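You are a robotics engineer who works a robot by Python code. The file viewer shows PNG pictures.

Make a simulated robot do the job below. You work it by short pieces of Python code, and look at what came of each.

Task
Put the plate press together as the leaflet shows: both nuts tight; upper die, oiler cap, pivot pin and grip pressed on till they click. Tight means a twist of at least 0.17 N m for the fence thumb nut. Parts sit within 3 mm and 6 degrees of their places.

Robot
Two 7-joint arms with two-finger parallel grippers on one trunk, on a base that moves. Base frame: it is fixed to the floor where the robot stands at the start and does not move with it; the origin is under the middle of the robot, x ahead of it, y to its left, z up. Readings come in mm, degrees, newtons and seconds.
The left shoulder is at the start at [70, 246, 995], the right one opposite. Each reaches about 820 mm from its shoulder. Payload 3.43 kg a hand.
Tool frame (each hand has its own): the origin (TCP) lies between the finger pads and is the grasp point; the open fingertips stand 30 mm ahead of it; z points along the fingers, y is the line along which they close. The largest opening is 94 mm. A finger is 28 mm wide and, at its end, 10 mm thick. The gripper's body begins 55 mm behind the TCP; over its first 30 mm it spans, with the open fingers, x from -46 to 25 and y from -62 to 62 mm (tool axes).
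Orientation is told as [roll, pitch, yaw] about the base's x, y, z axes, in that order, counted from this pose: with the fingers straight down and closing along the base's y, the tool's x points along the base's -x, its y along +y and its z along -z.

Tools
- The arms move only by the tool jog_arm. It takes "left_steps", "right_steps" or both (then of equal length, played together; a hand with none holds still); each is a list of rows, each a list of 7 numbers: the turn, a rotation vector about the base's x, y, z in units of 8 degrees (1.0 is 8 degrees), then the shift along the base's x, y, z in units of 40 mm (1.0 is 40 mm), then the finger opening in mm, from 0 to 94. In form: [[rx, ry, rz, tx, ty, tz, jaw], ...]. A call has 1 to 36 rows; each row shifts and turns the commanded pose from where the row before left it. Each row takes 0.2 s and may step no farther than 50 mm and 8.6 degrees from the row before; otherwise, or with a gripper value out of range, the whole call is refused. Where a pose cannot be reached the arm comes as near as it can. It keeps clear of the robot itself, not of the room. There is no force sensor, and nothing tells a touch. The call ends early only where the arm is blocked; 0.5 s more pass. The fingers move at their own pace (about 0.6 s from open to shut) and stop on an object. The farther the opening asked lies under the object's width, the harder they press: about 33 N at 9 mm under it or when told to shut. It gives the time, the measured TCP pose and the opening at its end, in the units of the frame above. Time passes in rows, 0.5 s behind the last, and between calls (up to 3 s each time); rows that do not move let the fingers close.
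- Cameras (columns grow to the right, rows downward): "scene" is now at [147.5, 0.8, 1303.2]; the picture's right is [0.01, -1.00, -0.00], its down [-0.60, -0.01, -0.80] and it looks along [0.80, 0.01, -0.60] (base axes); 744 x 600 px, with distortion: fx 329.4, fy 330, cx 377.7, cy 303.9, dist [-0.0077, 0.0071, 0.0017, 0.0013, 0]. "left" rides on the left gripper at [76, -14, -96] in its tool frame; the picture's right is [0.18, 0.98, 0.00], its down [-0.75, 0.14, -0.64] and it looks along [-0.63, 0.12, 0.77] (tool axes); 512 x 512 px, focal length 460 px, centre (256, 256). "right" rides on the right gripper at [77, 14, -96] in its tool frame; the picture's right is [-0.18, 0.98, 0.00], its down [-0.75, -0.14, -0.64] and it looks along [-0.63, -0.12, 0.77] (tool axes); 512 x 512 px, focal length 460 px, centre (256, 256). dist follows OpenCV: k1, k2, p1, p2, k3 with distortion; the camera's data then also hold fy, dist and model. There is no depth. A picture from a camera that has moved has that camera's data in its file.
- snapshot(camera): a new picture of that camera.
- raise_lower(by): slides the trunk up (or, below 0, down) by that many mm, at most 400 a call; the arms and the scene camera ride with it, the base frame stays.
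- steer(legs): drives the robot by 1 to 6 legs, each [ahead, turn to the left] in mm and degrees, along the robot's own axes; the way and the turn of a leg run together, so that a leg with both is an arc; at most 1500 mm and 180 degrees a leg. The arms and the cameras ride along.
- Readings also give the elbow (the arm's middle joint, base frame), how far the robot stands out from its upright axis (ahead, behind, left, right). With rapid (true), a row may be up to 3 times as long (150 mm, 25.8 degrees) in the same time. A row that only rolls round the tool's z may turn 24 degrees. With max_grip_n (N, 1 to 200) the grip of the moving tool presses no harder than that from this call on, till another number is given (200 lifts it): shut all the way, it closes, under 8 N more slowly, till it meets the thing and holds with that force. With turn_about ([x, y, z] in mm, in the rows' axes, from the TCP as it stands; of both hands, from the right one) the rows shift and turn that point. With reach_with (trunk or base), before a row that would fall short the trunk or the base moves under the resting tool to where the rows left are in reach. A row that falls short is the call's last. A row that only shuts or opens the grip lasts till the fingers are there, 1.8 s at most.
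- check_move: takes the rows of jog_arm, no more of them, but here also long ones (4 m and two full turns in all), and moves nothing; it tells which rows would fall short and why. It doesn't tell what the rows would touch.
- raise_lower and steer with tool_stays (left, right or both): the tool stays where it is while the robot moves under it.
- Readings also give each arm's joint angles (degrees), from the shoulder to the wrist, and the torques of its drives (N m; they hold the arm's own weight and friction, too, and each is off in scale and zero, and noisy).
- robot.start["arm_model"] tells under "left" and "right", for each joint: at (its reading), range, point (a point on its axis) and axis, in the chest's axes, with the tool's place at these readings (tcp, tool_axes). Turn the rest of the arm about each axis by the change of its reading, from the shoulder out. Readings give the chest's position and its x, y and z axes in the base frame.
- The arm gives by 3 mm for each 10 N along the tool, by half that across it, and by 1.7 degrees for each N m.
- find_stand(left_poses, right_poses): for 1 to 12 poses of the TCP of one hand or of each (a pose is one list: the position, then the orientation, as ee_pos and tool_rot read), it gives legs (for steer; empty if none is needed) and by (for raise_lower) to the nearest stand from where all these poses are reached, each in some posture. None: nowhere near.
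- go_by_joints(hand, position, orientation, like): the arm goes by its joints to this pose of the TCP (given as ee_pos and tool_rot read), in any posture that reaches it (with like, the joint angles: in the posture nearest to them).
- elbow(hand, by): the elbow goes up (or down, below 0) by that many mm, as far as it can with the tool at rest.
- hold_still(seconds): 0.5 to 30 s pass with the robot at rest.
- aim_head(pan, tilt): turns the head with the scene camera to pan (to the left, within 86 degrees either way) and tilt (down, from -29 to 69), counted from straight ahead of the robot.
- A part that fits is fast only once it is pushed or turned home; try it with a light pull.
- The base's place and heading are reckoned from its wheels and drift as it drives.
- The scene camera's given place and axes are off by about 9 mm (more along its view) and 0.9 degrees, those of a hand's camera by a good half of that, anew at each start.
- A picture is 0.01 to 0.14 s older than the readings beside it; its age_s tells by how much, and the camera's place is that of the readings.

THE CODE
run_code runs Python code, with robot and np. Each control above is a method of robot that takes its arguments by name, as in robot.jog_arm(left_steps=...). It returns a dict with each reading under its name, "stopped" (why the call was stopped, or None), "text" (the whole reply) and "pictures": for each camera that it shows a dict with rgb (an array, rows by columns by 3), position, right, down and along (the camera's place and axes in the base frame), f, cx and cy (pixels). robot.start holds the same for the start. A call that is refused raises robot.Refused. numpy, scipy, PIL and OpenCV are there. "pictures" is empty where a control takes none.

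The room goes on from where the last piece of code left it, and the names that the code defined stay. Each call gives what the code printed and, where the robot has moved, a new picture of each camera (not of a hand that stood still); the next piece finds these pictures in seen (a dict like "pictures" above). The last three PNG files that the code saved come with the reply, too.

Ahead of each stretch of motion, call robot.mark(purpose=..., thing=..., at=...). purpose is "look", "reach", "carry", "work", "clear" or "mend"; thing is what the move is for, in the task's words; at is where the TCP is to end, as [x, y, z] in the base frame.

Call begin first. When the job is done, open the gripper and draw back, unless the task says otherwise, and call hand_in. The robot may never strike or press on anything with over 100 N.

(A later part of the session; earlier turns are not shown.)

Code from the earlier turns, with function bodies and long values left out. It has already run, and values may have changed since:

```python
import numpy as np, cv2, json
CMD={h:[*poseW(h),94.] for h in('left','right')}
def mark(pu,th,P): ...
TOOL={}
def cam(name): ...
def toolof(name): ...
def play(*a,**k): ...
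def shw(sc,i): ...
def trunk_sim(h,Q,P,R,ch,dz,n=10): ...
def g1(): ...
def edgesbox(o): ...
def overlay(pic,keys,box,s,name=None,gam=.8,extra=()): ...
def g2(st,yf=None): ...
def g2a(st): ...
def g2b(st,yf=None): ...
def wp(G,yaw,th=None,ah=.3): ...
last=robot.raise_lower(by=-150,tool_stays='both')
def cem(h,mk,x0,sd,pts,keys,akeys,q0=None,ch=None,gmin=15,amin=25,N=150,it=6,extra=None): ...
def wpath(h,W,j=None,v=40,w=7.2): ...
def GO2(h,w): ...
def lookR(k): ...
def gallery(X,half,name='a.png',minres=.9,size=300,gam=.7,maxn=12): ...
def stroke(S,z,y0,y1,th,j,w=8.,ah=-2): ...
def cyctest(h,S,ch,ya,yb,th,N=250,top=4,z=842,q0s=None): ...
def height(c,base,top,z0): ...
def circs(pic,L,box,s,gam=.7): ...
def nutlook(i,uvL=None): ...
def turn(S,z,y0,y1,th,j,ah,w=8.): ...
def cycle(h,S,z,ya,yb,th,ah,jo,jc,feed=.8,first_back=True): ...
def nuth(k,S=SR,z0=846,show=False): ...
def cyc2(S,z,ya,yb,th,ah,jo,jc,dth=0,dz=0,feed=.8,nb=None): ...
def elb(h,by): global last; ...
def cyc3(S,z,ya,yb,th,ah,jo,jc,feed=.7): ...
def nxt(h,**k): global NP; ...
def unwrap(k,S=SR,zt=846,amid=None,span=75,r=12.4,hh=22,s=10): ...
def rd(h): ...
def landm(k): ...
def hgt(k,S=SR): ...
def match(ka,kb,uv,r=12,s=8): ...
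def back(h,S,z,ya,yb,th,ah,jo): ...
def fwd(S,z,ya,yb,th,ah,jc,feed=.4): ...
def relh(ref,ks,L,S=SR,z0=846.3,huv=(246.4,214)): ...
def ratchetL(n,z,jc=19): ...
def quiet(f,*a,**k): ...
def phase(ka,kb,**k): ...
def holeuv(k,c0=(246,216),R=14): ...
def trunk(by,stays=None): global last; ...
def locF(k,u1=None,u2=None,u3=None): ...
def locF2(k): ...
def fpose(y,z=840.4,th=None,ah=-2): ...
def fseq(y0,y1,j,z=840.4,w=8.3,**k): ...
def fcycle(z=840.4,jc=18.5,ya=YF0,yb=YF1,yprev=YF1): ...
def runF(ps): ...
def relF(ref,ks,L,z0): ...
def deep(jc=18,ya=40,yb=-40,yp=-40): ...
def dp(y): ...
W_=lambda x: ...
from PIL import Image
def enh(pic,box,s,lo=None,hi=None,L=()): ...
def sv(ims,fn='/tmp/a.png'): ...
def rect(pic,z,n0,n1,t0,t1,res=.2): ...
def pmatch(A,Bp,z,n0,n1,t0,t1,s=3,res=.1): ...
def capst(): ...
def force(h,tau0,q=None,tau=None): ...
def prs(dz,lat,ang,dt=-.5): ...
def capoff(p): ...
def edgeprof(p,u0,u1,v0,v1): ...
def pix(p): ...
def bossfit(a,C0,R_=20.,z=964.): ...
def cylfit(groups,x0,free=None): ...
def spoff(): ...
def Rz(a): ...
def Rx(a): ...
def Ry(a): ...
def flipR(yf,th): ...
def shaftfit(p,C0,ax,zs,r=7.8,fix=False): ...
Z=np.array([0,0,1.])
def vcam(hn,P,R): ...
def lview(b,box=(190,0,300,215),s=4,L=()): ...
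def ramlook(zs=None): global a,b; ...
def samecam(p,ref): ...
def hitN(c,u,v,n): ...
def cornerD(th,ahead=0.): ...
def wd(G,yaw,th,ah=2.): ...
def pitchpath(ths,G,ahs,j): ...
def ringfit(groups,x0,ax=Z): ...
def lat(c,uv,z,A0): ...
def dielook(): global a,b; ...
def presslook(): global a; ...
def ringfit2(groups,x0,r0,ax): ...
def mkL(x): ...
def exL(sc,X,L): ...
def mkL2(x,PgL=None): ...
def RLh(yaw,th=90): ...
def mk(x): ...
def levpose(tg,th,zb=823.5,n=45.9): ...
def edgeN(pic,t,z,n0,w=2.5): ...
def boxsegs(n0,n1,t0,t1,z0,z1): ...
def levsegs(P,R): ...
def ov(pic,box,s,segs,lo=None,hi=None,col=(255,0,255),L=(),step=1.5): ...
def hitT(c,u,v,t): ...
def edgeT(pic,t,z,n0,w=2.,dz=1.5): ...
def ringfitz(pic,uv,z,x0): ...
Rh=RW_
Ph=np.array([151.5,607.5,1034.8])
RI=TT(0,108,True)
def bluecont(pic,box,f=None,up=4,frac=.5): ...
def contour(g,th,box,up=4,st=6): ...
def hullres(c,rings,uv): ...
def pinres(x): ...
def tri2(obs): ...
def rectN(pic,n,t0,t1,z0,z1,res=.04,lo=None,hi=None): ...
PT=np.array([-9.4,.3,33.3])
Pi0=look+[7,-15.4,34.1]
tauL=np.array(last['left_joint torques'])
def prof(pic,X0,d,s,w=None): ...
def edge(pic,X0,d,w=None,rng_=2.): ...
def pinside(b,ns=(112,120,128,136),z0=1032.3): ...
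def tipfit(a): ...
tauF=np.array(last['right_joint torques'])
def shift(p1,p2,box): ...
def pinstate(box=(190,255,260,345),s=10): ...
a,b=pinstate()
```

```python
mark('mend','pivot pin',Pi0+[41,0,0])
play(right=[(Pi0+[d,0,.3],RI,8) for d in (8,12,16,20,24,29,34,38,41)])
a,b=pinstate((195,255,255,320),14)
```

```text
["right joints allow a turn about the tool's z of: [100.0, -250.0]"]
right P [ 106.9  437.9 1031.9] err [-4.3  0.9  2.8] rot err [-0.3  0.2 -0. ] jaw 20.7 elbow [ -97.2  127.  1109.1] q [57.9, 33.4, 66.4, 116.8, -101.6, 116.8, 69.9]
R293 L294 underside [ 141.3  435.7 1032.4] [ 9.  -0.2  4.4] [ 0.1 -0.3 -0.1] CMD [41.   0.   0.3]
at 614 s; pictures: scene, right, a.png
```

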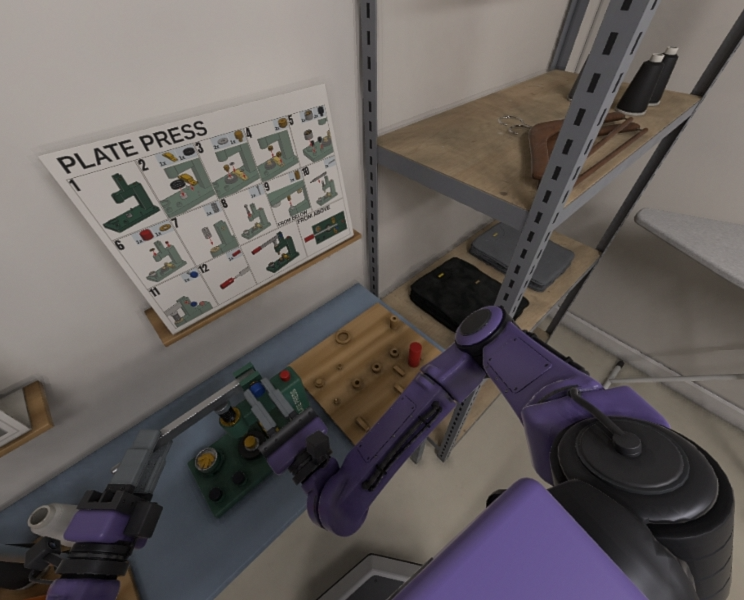

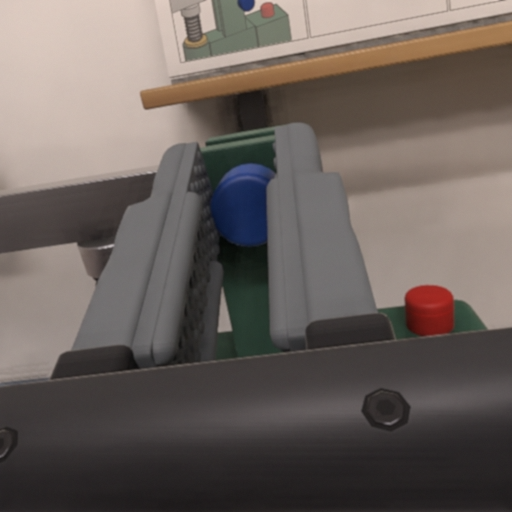

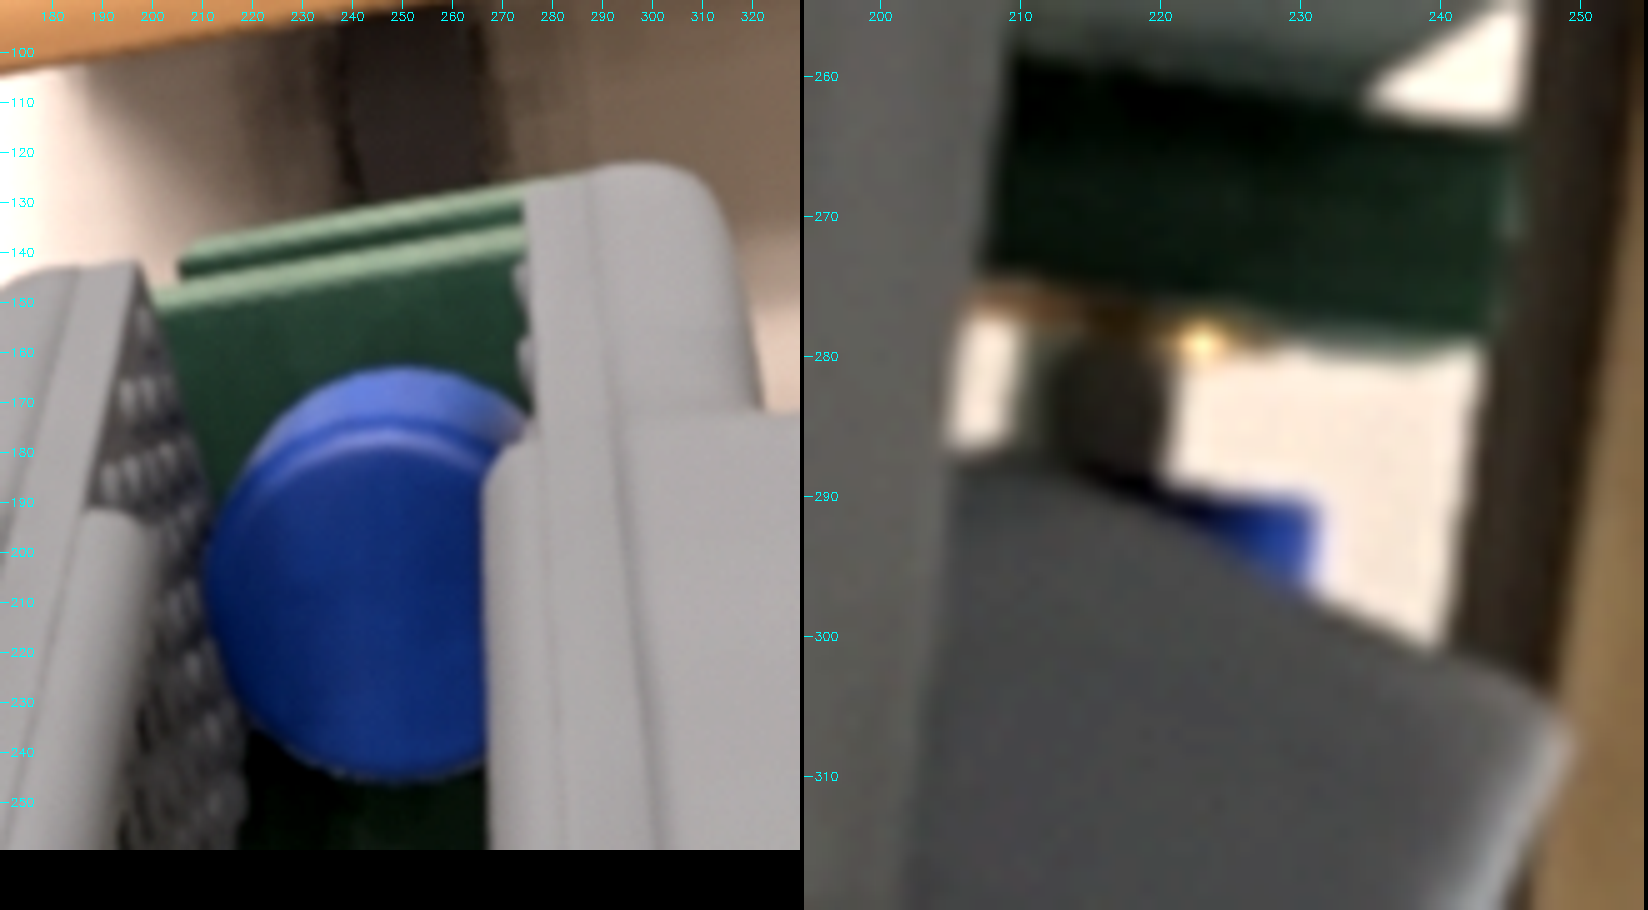

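```python
mark('mend','pivot pin',Pi0+[18.5,0,4])
Rb=[(Pi0+[38,0,0],RI,30),(Pi0+[29,0,1],RI,30),(Pi0+[18.5,0,4],RI,28),(Pi0+[18.5,0,4],RI,28)]
play(left=[(Ph,Rh,38)],right=Rb)
a=nxt('right');b=nxt('left');print(a,b,toolof(a)[0])
sv([enh(a,(170,90,330,260),5),enh(b,(190,240,260,345),8)],'/tmp/b.png')
sv([cam(b)['rgb'].astype(np.uint8),cam(a)['rgb'].astype(np.uint8)])
```

```text
["left joints allow a turn about the tool's z of: [270.0, -110.0]", "right joints allow a turn about the tool's z of: [110.0, -240.0]"]
left P [ 151.2  608.1 1032.1] err [-0.3  0.6 -2.7] rot err [-0.1 -0.   0. ] jaw 38.1 elbow [   5.8  974.1 1275.2] q [104.5, 52.0, 26.8, 129.6, 137.7, -73.0, 72.4]
right P [  88.9  438.6 1035. ] err [0.3 1.6 2.2] rot err [0.  0.  0.1] jaw 28.0 elbow [-105.9  127.  1103.6] q [56.1, 34.5, 66.3, 119.8, -105.2, 118.8, 66.8]
R295 L296 [  89.1  437.3 1034.4]
at 616 s; pictures: scene, right, left, b.png, a.png
```

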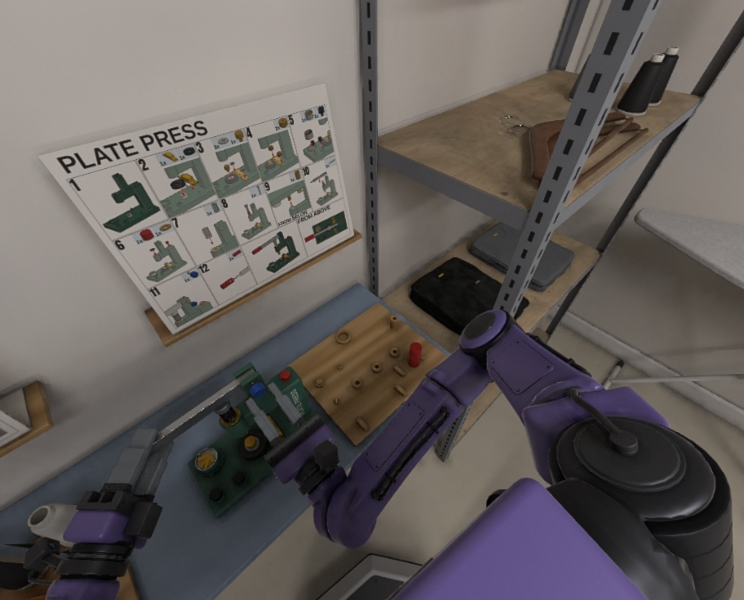

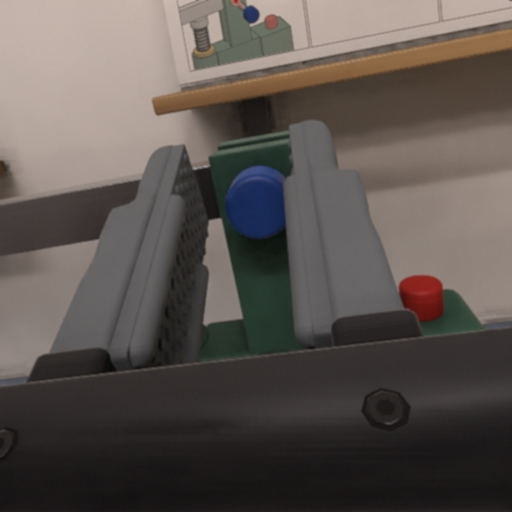

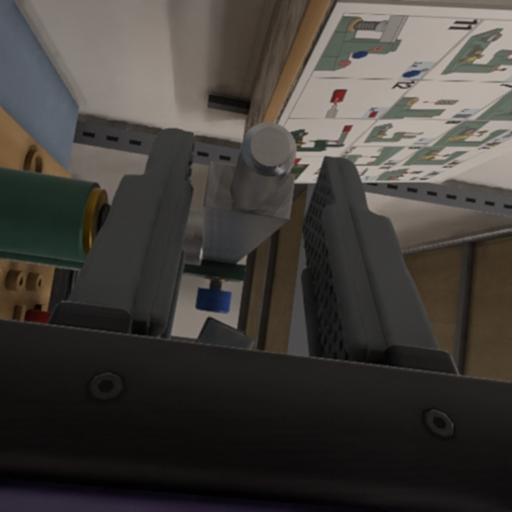

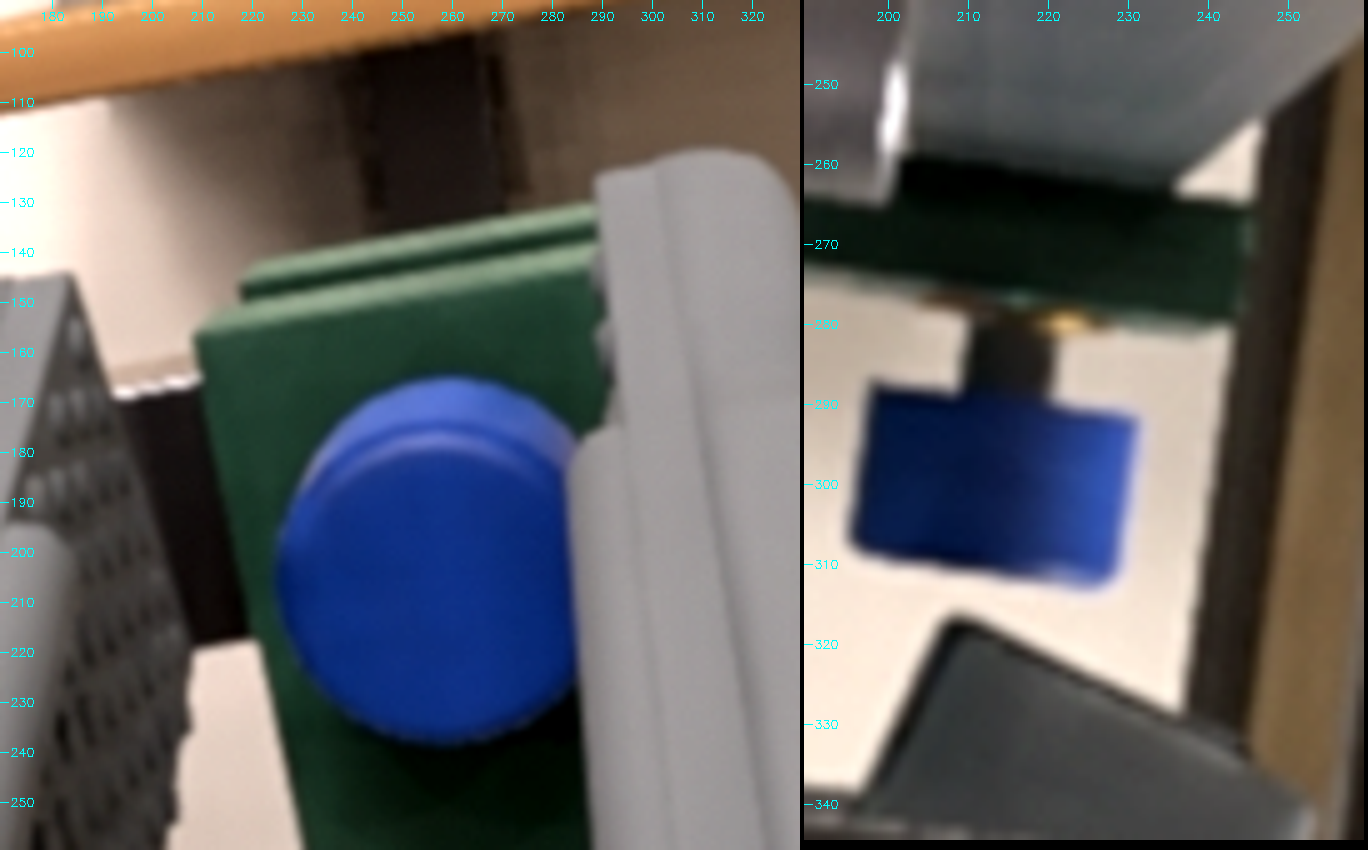

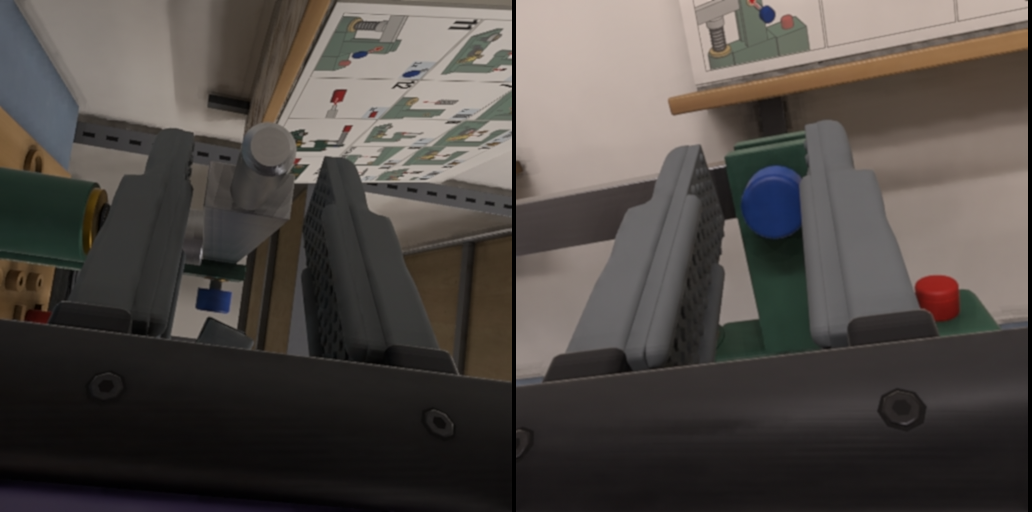

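```python
off=np.array([0,-1.2,6.])
mark('work','pivot pin',Pi0+off+[30,0,0])
play(right=[(Pi0+off+[19,0,0],RI,3),(Pi0+off+[19,0,0],RI,3),(Pi0+off+[21,0,0],RI,3)])
tauF=np.array(last['right_joint torques']);tauL=np.array(last['left_joint torques'])
play(right=[(Pi0+off+[d,0,0],RI,3) for d in (25,29,31)])
def pinstate(box=(185,255,255,325),s=12):
    a=nxt('right');b=nxt('left');P,R=toolof(a);print(a,b,'corner',P+R@[-14,0,29.2],force('right',tauF),'CMD',CMD['right'][0]-Pi0)
    sv([enh(a,(170,90,330,260),5),enh(b,box,s)]);return a,b
a,b=pinstate()
```

```text
["right joints allow a turn about the tool's z of: [110.0, -240.0]"]
right P [  92.1  436.8 1037.5] err [1.  1.  2.7] rot err [-0.   0.1  0.1] jaw 2.1 elbow [-105.9  126.3 1106.3] q [56.7, 34.8, 66.3, 120.0, -104.6, 118.5, 67.2]
["right joints allow a turn about the tool's z of: [110.0, -240.0]"]
right P [  96.9  437.3 1037.4] err [-4.3  1.5  2.6] rot err [-0.   0.3  0.2] jaw 2.1 elbow [-102.4  126.5 1106.3] q [57.6, 34.3, 66.3, 119.0, -103.0, 118.0, 68.3]
R297 L298 corner [ 128.8  436.7 1033. ] [8.9 1.3 1.6] CMD [31.  -1.2  6. ]
at 618 s; pictures: scene, right, a.png
```

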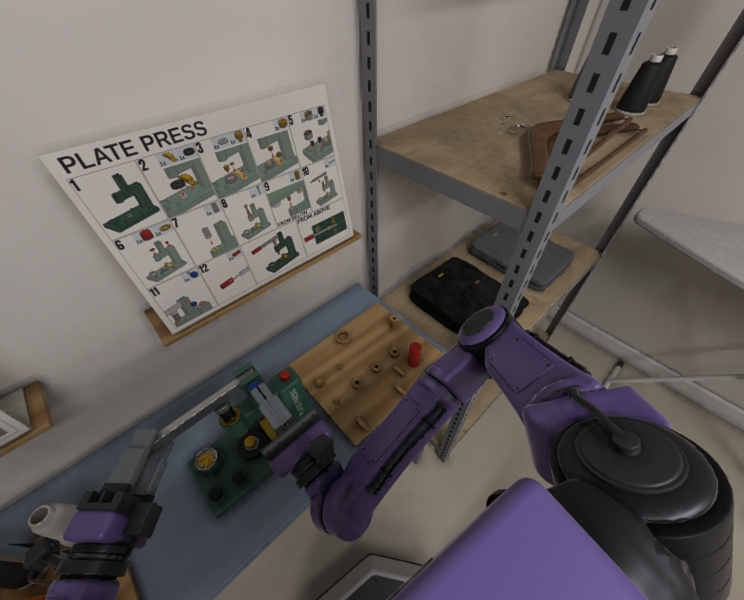

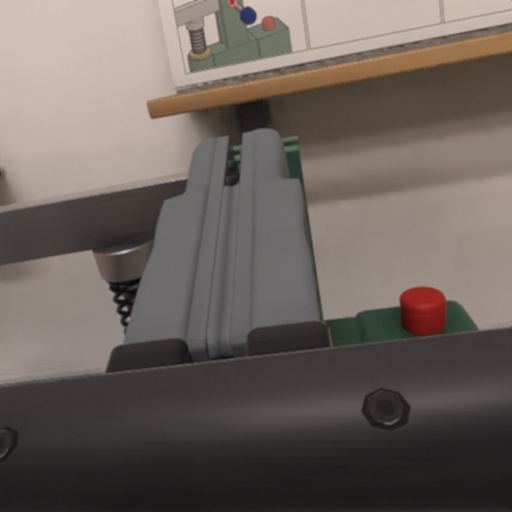

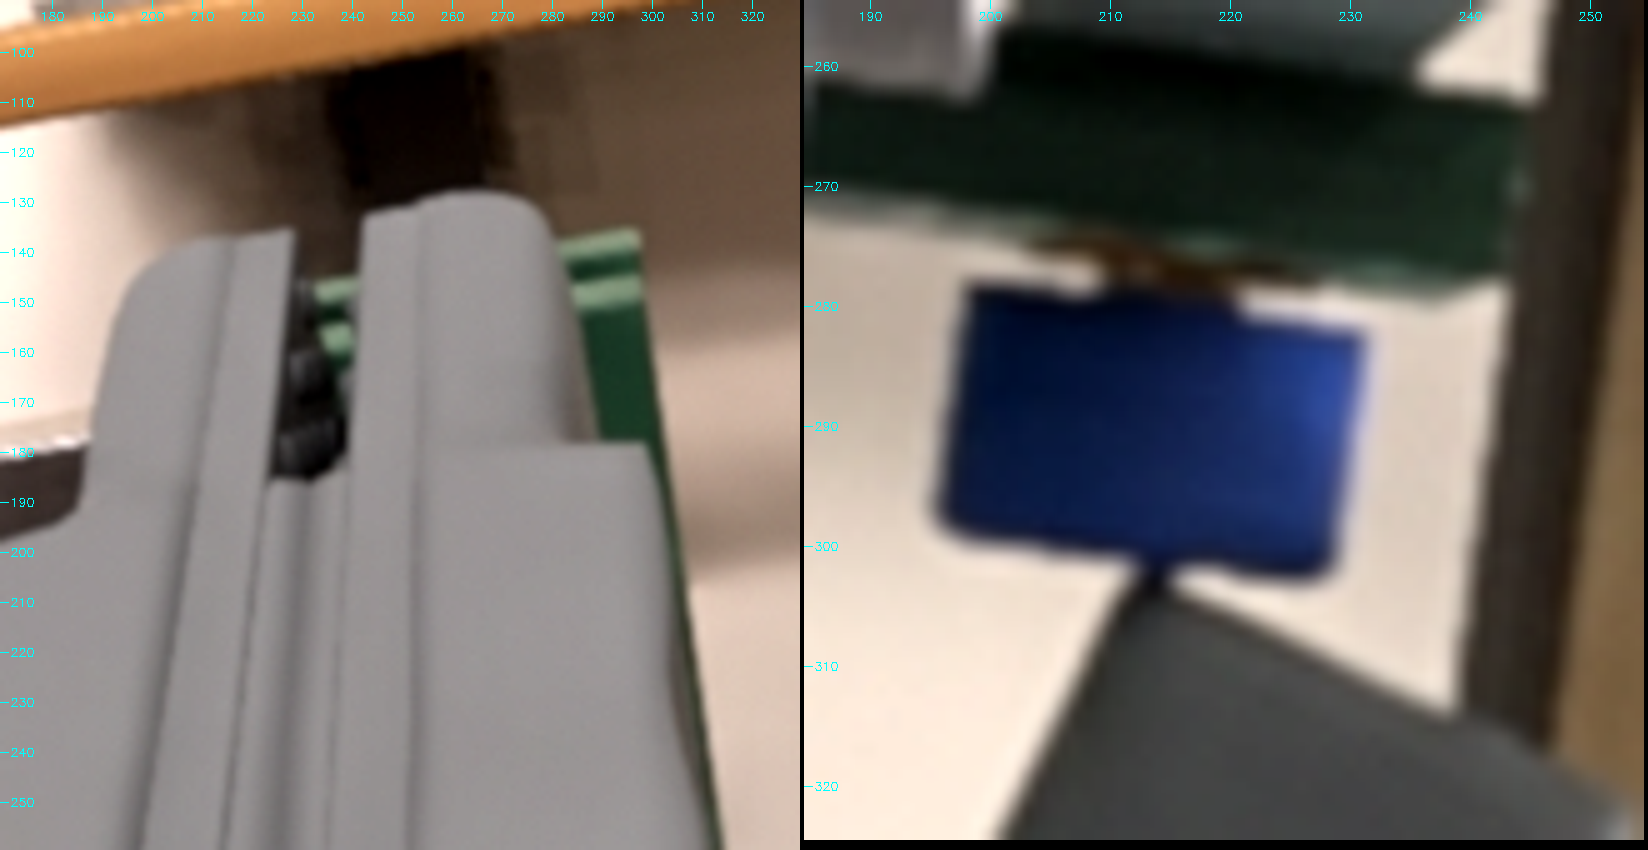

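```python
play(right=[(Pi0+off+[d,0,-.1*(d-31)],RI,3) for d in (34,38,42,46,48,48)])
a,b=pinstate()
```

```text
["right joints allow a turn about the tool's z of: [100.0, -250.0]"]
right P [  98.5  436.5 1037.1] err [-19.6   0.7   4. ] rot err [0.2 0.  0.1] jaw 2.1 elbow [ -98.7  129.5 1112.4] q [58.5, 33.7, 65.9, 117.7, -101.6, 117.4, 69.8]
R299 L300 corner [ 130.7  435.8 1033.1] [29.   0.6  2.9] CMD [48.  -1.2  4.3]
at 619 s; pictures: scene, left, a.png
```

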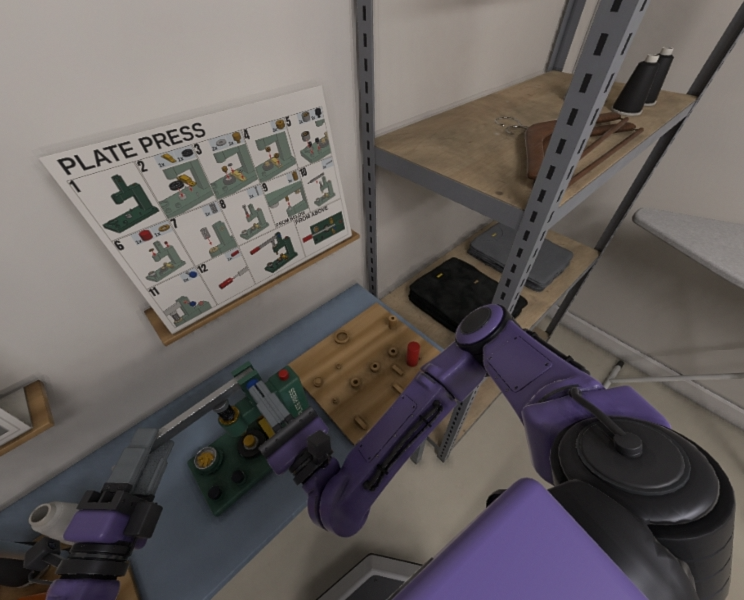

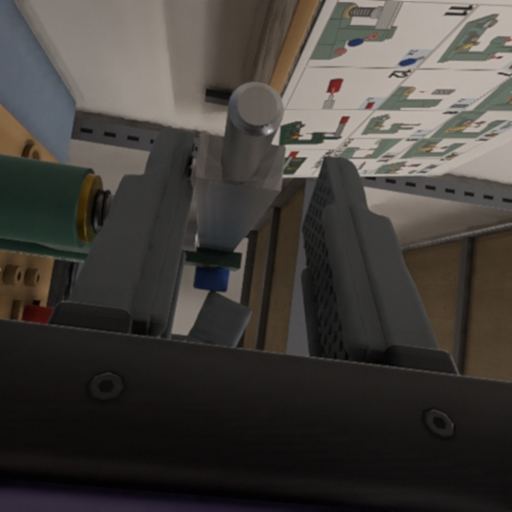

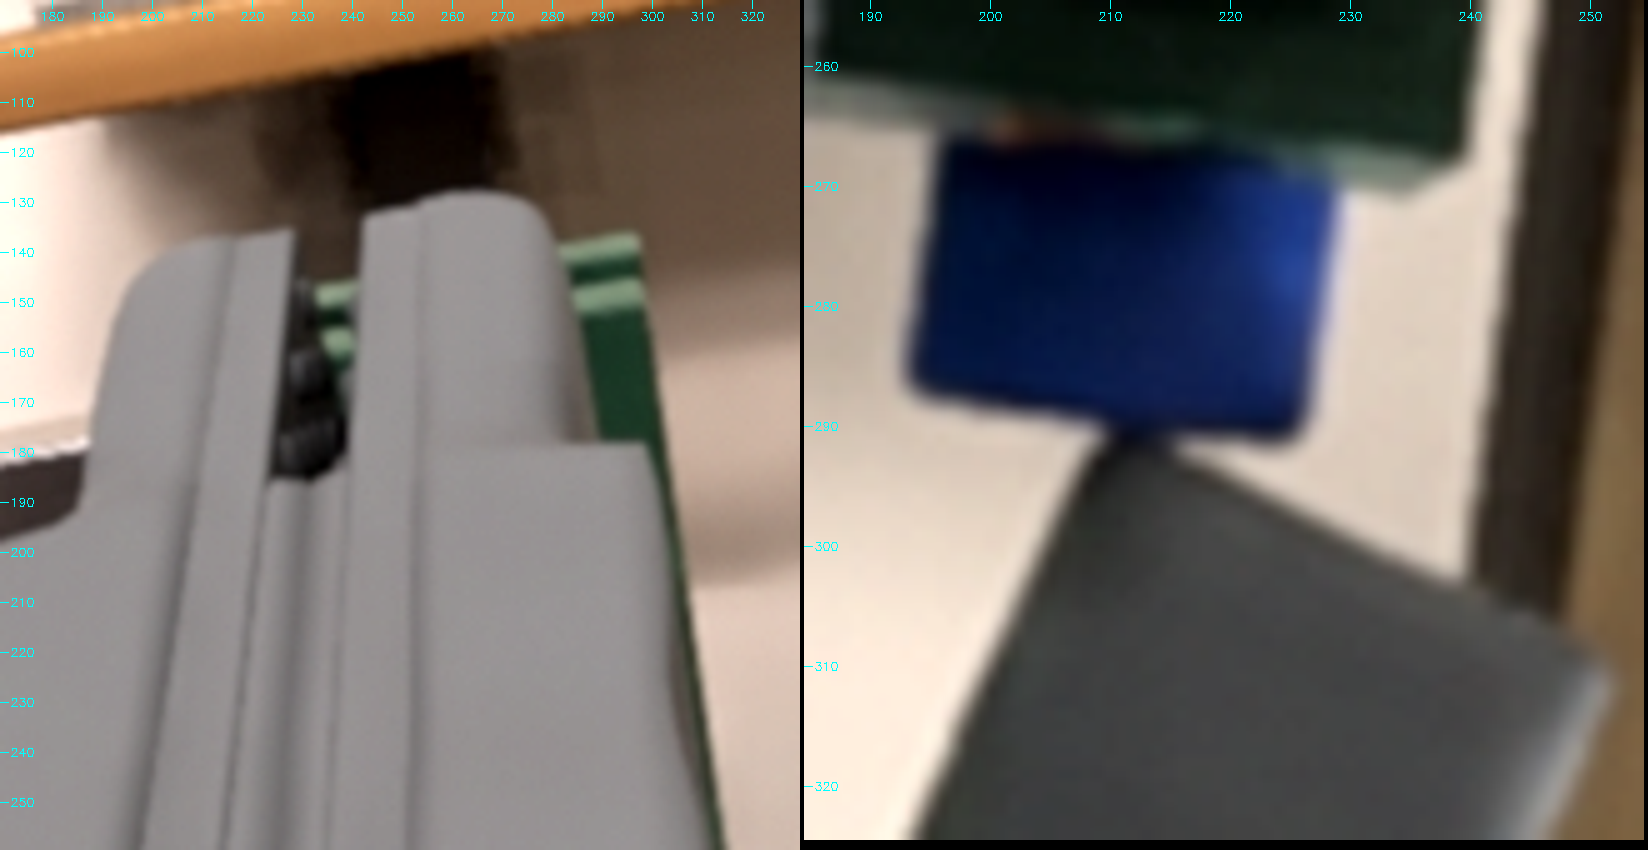

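```python
mark('work','pivot pin',Pi0+[38,-1.2,.5])
o2=np.array([0,-1.2,0])
play(right=[(Pi0+o2+[40,0,5],RI,3),(Pi0+o2+[31,0,5.5],RI,3),(Pi0+o2+[24,0,5],RI,3),(Pi0+o2+[23,0,3],RI,30),(Pi0+o2+[25,0,1.5],RI,30),(Pi0+o2+[33,0,.5],RI,30),(Pi0+o2+[37.5,0,.5],RI,28)])
tauF=np.array(last['right_joint torques'])
a,b=pinstate();Image.open('/tmp/a.png').save('/tmp/b.png');a0,b0=a,b
play(right=[(Pi0+o2+[37.5,0,.5],RI,8)])
a,b=pinstate();a1,b1=a,b
```

```text
["right joints allow a turn about the tool's z of: [100.0, -250.0]"]
right P [ 107.9  438.1 1032.1] err [0.2 2.3 2.8] rot err [0.1 0.  0. ] jaw 27.8 elbow [ -97.9  129.5 1109.4] q [57.4, 33.6, 66.7, 116.7, -102.2, 116.9, 70.3]
R301 L302 corner [ 140.2  436.8 1027.6] [0. 0. 0.] CMD [37.5 -1.2  0.5]
["right joints allow a turn about the tool's z of: [100.0, -250.0]"]
right P [ 107.5  438.3 1032.2] err [-0.2  2.5  2.9] rot err [0. 0. 0.] jaw 20.0 elbow [ -97.9  129.5 1109.4] q [57.4, 33.6, 66.7, 116.7, -102.2, 116.9, 70.2]
R303 L304 corner [ 139.9  437.1 1027.7] [ 1.1  0.7 -1.3] CMD [37.5 -1.2  0.5]
at 622 s; pictures: scene, right, left, b.png, a.png
```

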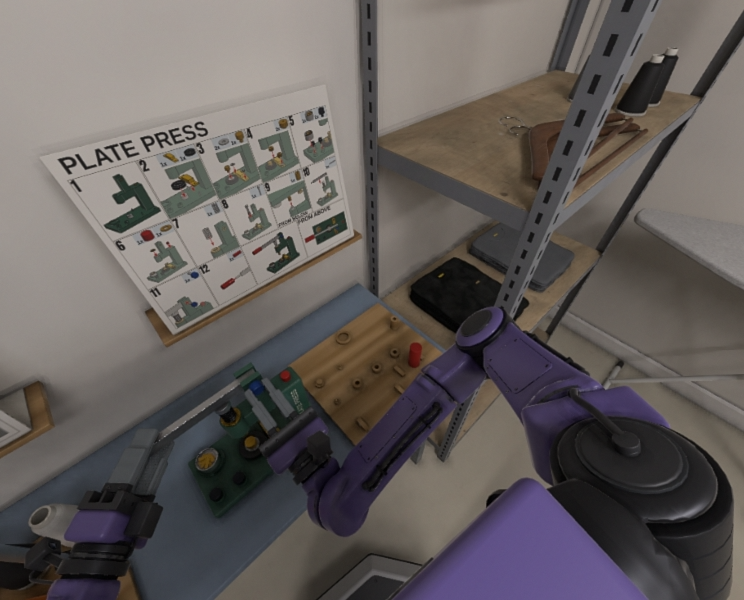

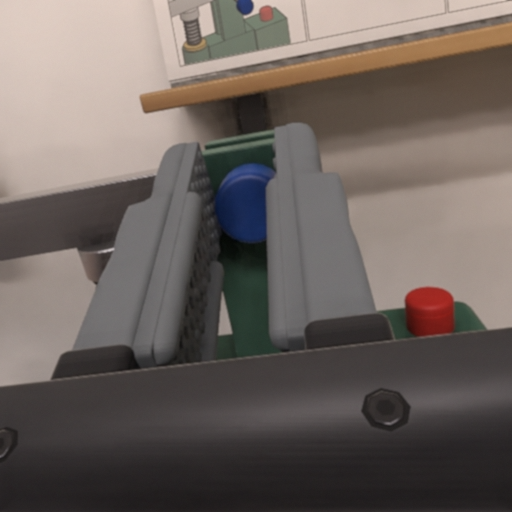

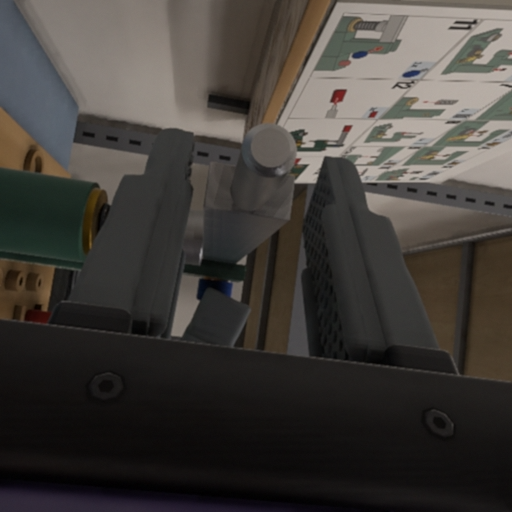

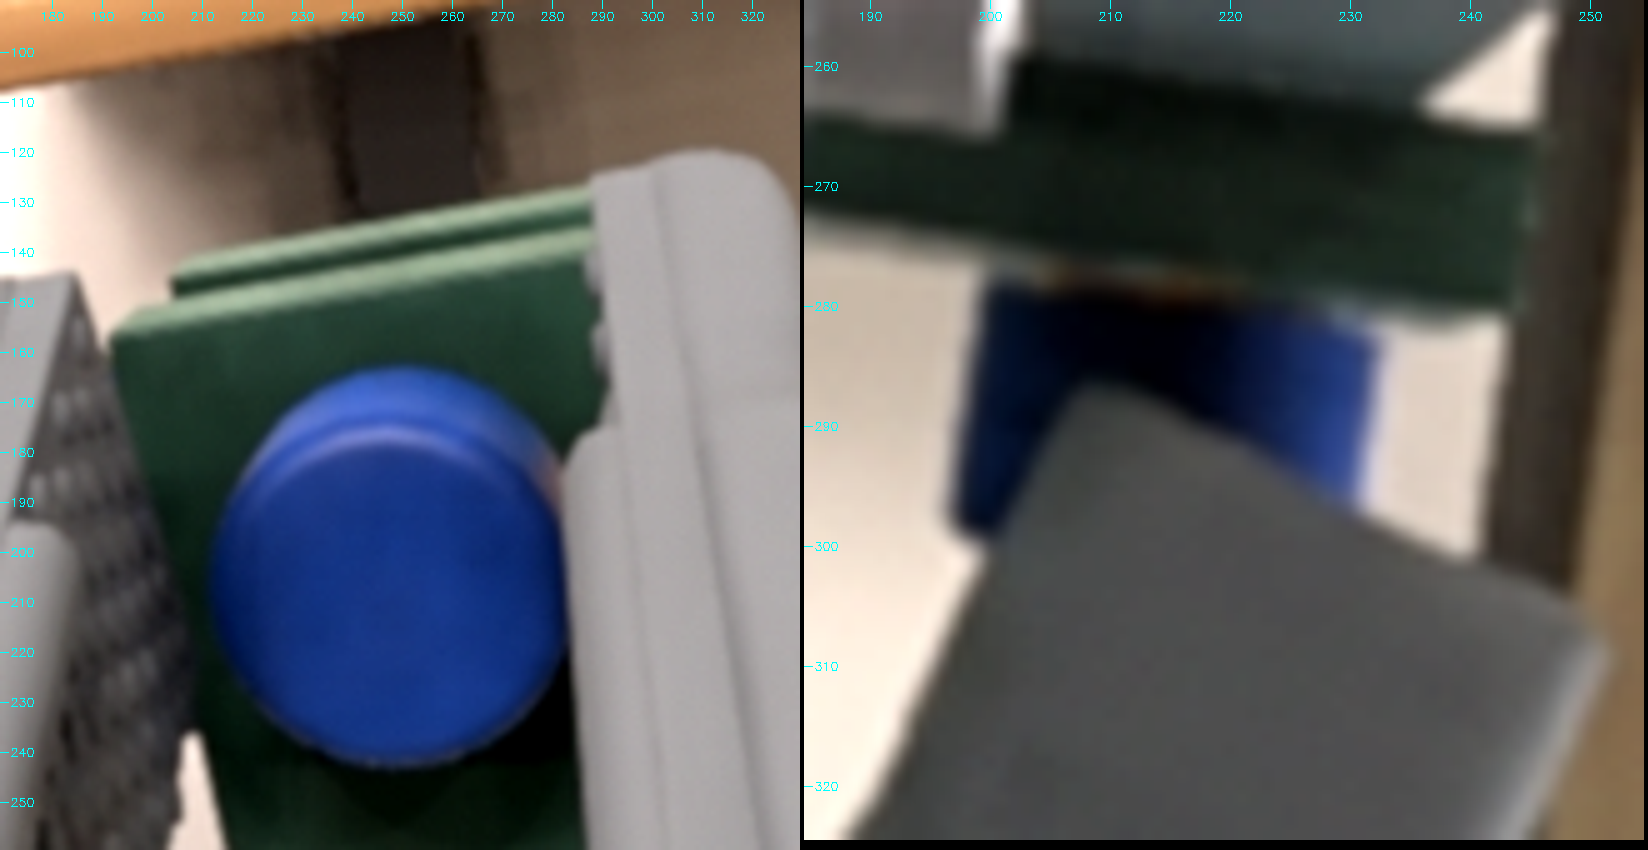

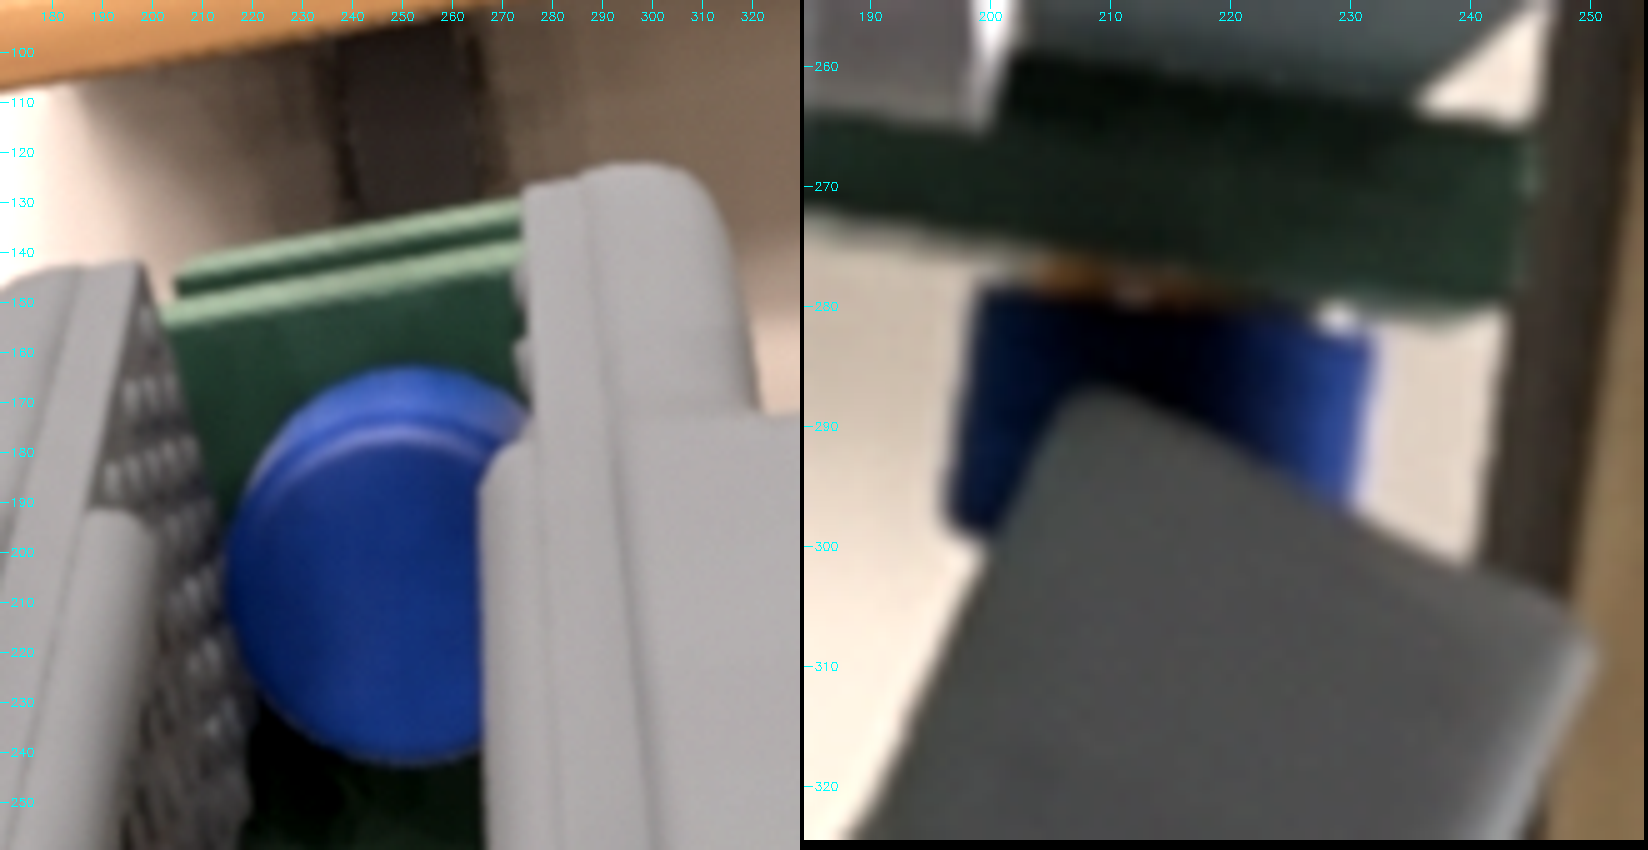

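```python
play(right=[(Pi0+o2+[d,0,.5],RI,8) for d in (35.5,33.5,33.5)])
a,b=pinstate();a2,b2=a,b
def headgap(b):
    c=cam(b);im=c['rgb'].astype(np.float32)
    f=146+edge(b,(146,419.5,1018),(1,0,0),Z,5);zc=1033
    h_=f-14+edge(b,(f-14,436.6,1024.5),(1,0,0),Z*.5,3)
    return round(f,2),round(h_,2),round(f-h_,2)
for k in('L300',b0,b1,b2): print(k,headgap(k))
```

```text
["right joints allow a turn about the tool's z of: [100.0, -250.0]"]
right P [ 107.5  438.3 1032.1] err [3.8 2.5 2.8] rot err [ 0.  -0.2 -0.2] jaw 20.0 elbow [ -98.7  129.1 1106.6] q [57.2, 33.6, 66.7, 116.8, -102.7, 117.1, 70.0]
R305 L306 corner [ 139.6  436.7 1027.5] [-4.6 -0.9 -1.9] CMD [33.5 -1.2  0.5]
L300 (149.55, 132.73, 16.82)
L302 (146.67, 130.36, 16.31)
L304 (147.18, 130.87, 16.31)
L306 (146.49, 132.16, 14.33)
at 622 s; pictures: scene, a.png
```

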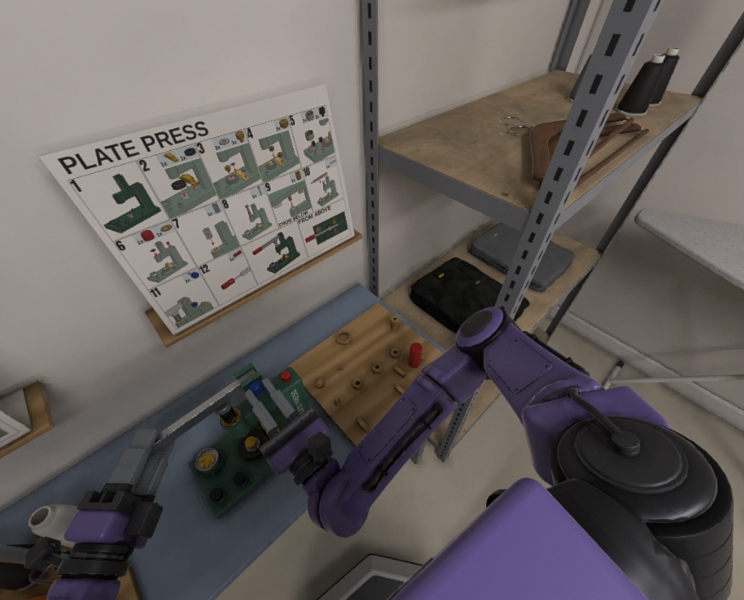

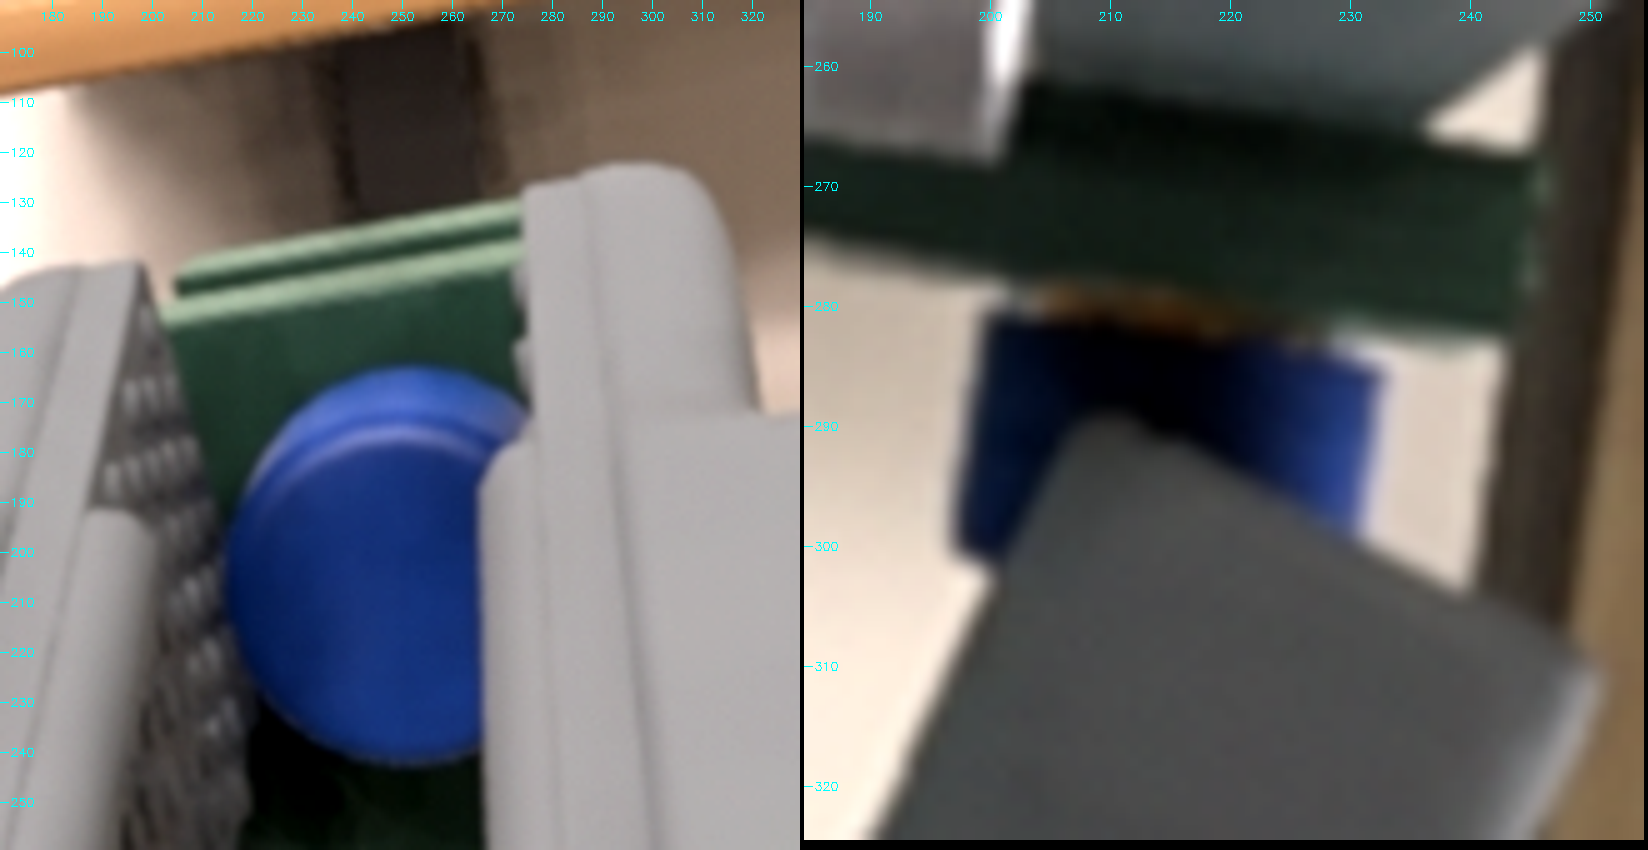

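```python
for k in TOOL:
    if k[0]=='R' and k[1:].isdigit() and 160<int(k[1:])<246:
        P,R,j=TOOL[k]['right'];C=TOOL[k]['cmd']['right'][0]
        if (abs(P[1]-379)<45 and P[2]>950 and P[2]<1060) or (int(k[1:])>228): print(k,P.round(1),'cmd',C.round(1),'err',(P-C).round(1),'jaw',j,TOOL[k]['cmd']['right'][2],'left',TOOL[k]['left'][0].round(1) if int(k[1:])>228 else '')
```

```text
R172 [ 139.2  369.1 1014.7] cmd [ 139.7  366.7 1012.6] err [-0.5  2.4  2.1] jaw 17.1 6.0 left 
R173 [ 155.7  376.7 1011.9] cmd [ 155.3  375.  1010.1] err [0.4 1.7 1.8] jaw 17.1 6.0 left 
R174 [ 156.8  377.8 1009.9] cmd [ 156.6  374.8 1008.1] err [0.2 3.  1.8] jaw 17.1 6.0 left 
R175 [ 156.8  376.1 1003.3] cmd [ 156.6  375.1 1000.1] err [0.2 0.9 3.2] jaw 17.1 6.0 left 
R176 [156.3 376.2 999. ] cmd [156.6 375.1 996.1] err [-0.3  1.1  2.9] jaw 17.1 6.0 left 
R177 [155.1 375.5 999. ] cmd [156.6 375.1 992.1] err [-1.6  0.3  6.9] jaw 17.1 6.0 left 
R178 [155.1 375.5 999. ] cmd [157.4 375.5 986.1] err [-2.4 -0.1 12.9] jaw 17.1 6.0 left 
R179 [ 156.2  375.3 1004.1] cmd [ 156.7  375.3 1001.6] err [-0.5  0.   2.5] jaw 17.0 6.0 left 
R180 [ 156.5  376.8 1011.2] cmd [ 156.7  375.3 1008.1] err [-0.2  1.5  3.1] jaw 17.0 6.0 left 
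R181 [ 157.1  375.8 1008.1] cmd [ 156.7  374.  1005.9] err [0.4 1.7 2.2] jaw 17.0 6.0 left 
R182 [ 155.7  375.3 1003.7] cmd [ 156.2  374.6 1003.1] err [-0.5  0.7  0.6] jaw 17.0 6.0 left 
R183 [156.  375.1 997.8] cmd [158.5 375.6 981.3] err [-2.6 -0.5 16.5] jaw 17.1 6.0 left 
R184 [156.2 375.1 997.9] cmd [156.7 375.1 998.5] err [-0.5 -0.  -0.6] jaw 17.0 6.0 left 
R229 [ 154.9  494.8 1059.4] cmd [ 155.3  494.3 1056.6] err [-0.4  0.5  2.8] jaw 27.7 28.0 left [ 112.5  680.4 1010.9]
R230 [ 142.3  494.6 1039.2] cmd [ 141.8  493.8 1036.9] err [0.5 0.8 2.3] jaw 27.7 28.0 left [ 112.5  680.4 1011. ]
R232 [ 142.8  496.9 1040.9] cmd [ 141.8  494.7 1037.5] err [1.1 2.2 3.4] jaw 13.8 2 left [ 112.5  680.4 1010.9]
R233 [144.2 495.9 880.1] cmd [143.4 494.4 877.3] err [0.7 1.5 2.8] jaw 13.8 2.0 left [ 112.6  680.4 1010.8]
R235 [143.1 495.5 883.2] cmd [143.1 493.7 881.3] err [-0.   1.8  1.9] jaw 13.8 2.0 left [ 112.4  680.3 1010.9]
R237 [144.  496.3 892. ] cmd [143.5 493.7 888.8] err [0.5 2.6 3.2] jaw 13.8 2.0 left [ 112.7  680.4 1010.9]
R240 [144.1 496.2 892.2] cmd [143.5 493.7 888.8] err [0.6 2.5 3.4] jaw 13.8 2.0 left [ 160.3  503.8 1063.2]
R241 [143.1 495.  890.1] cmd [143.5 493.4 893.8] err [-0.5  1.6 -3.7] jaw 13.8 2.0 left [ 161.   503.2 1053.2]
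R242 [143.6 494.7 895.6] cmd [143.5 493.4 896.8] err [ 0.1  1.3 -1.2] jaw 13.6 2.0 left [ 160.6  503.3 1052.8]
R243 [144.6 494.7 896.8] cmd [143.5 493.4 890.3] err [1.1 1.3 6.5] jaw 13.4 2.0 left [ 159.6  503.4 1053. ]
R245 [100.4 490.  897.8] cmd [ 98.5 490.4 894.3] err [ 1.8 -0.4  3.5] jaw 30.4 28.0 left [ 157.2  519.1 1068.3]
at 622 s; pictures: none, as the robot has not moved
```

```python
gallery(np.array([71.5,93.6,845]),50,'/tmp/a.png',minres=1.0,size=330)
sv([enh('L302',(190,110,320,240),7),enh('L262',(200,110,330,240),7)],'/tmp/b.png')
print(cam('L302')['position'],toolof('L302')[0])
```

```text
[ 135.4  729.7 1020.5] [ 150.9  608.3 1033.3]
at 622 s; pictures: a.png, b.png
```

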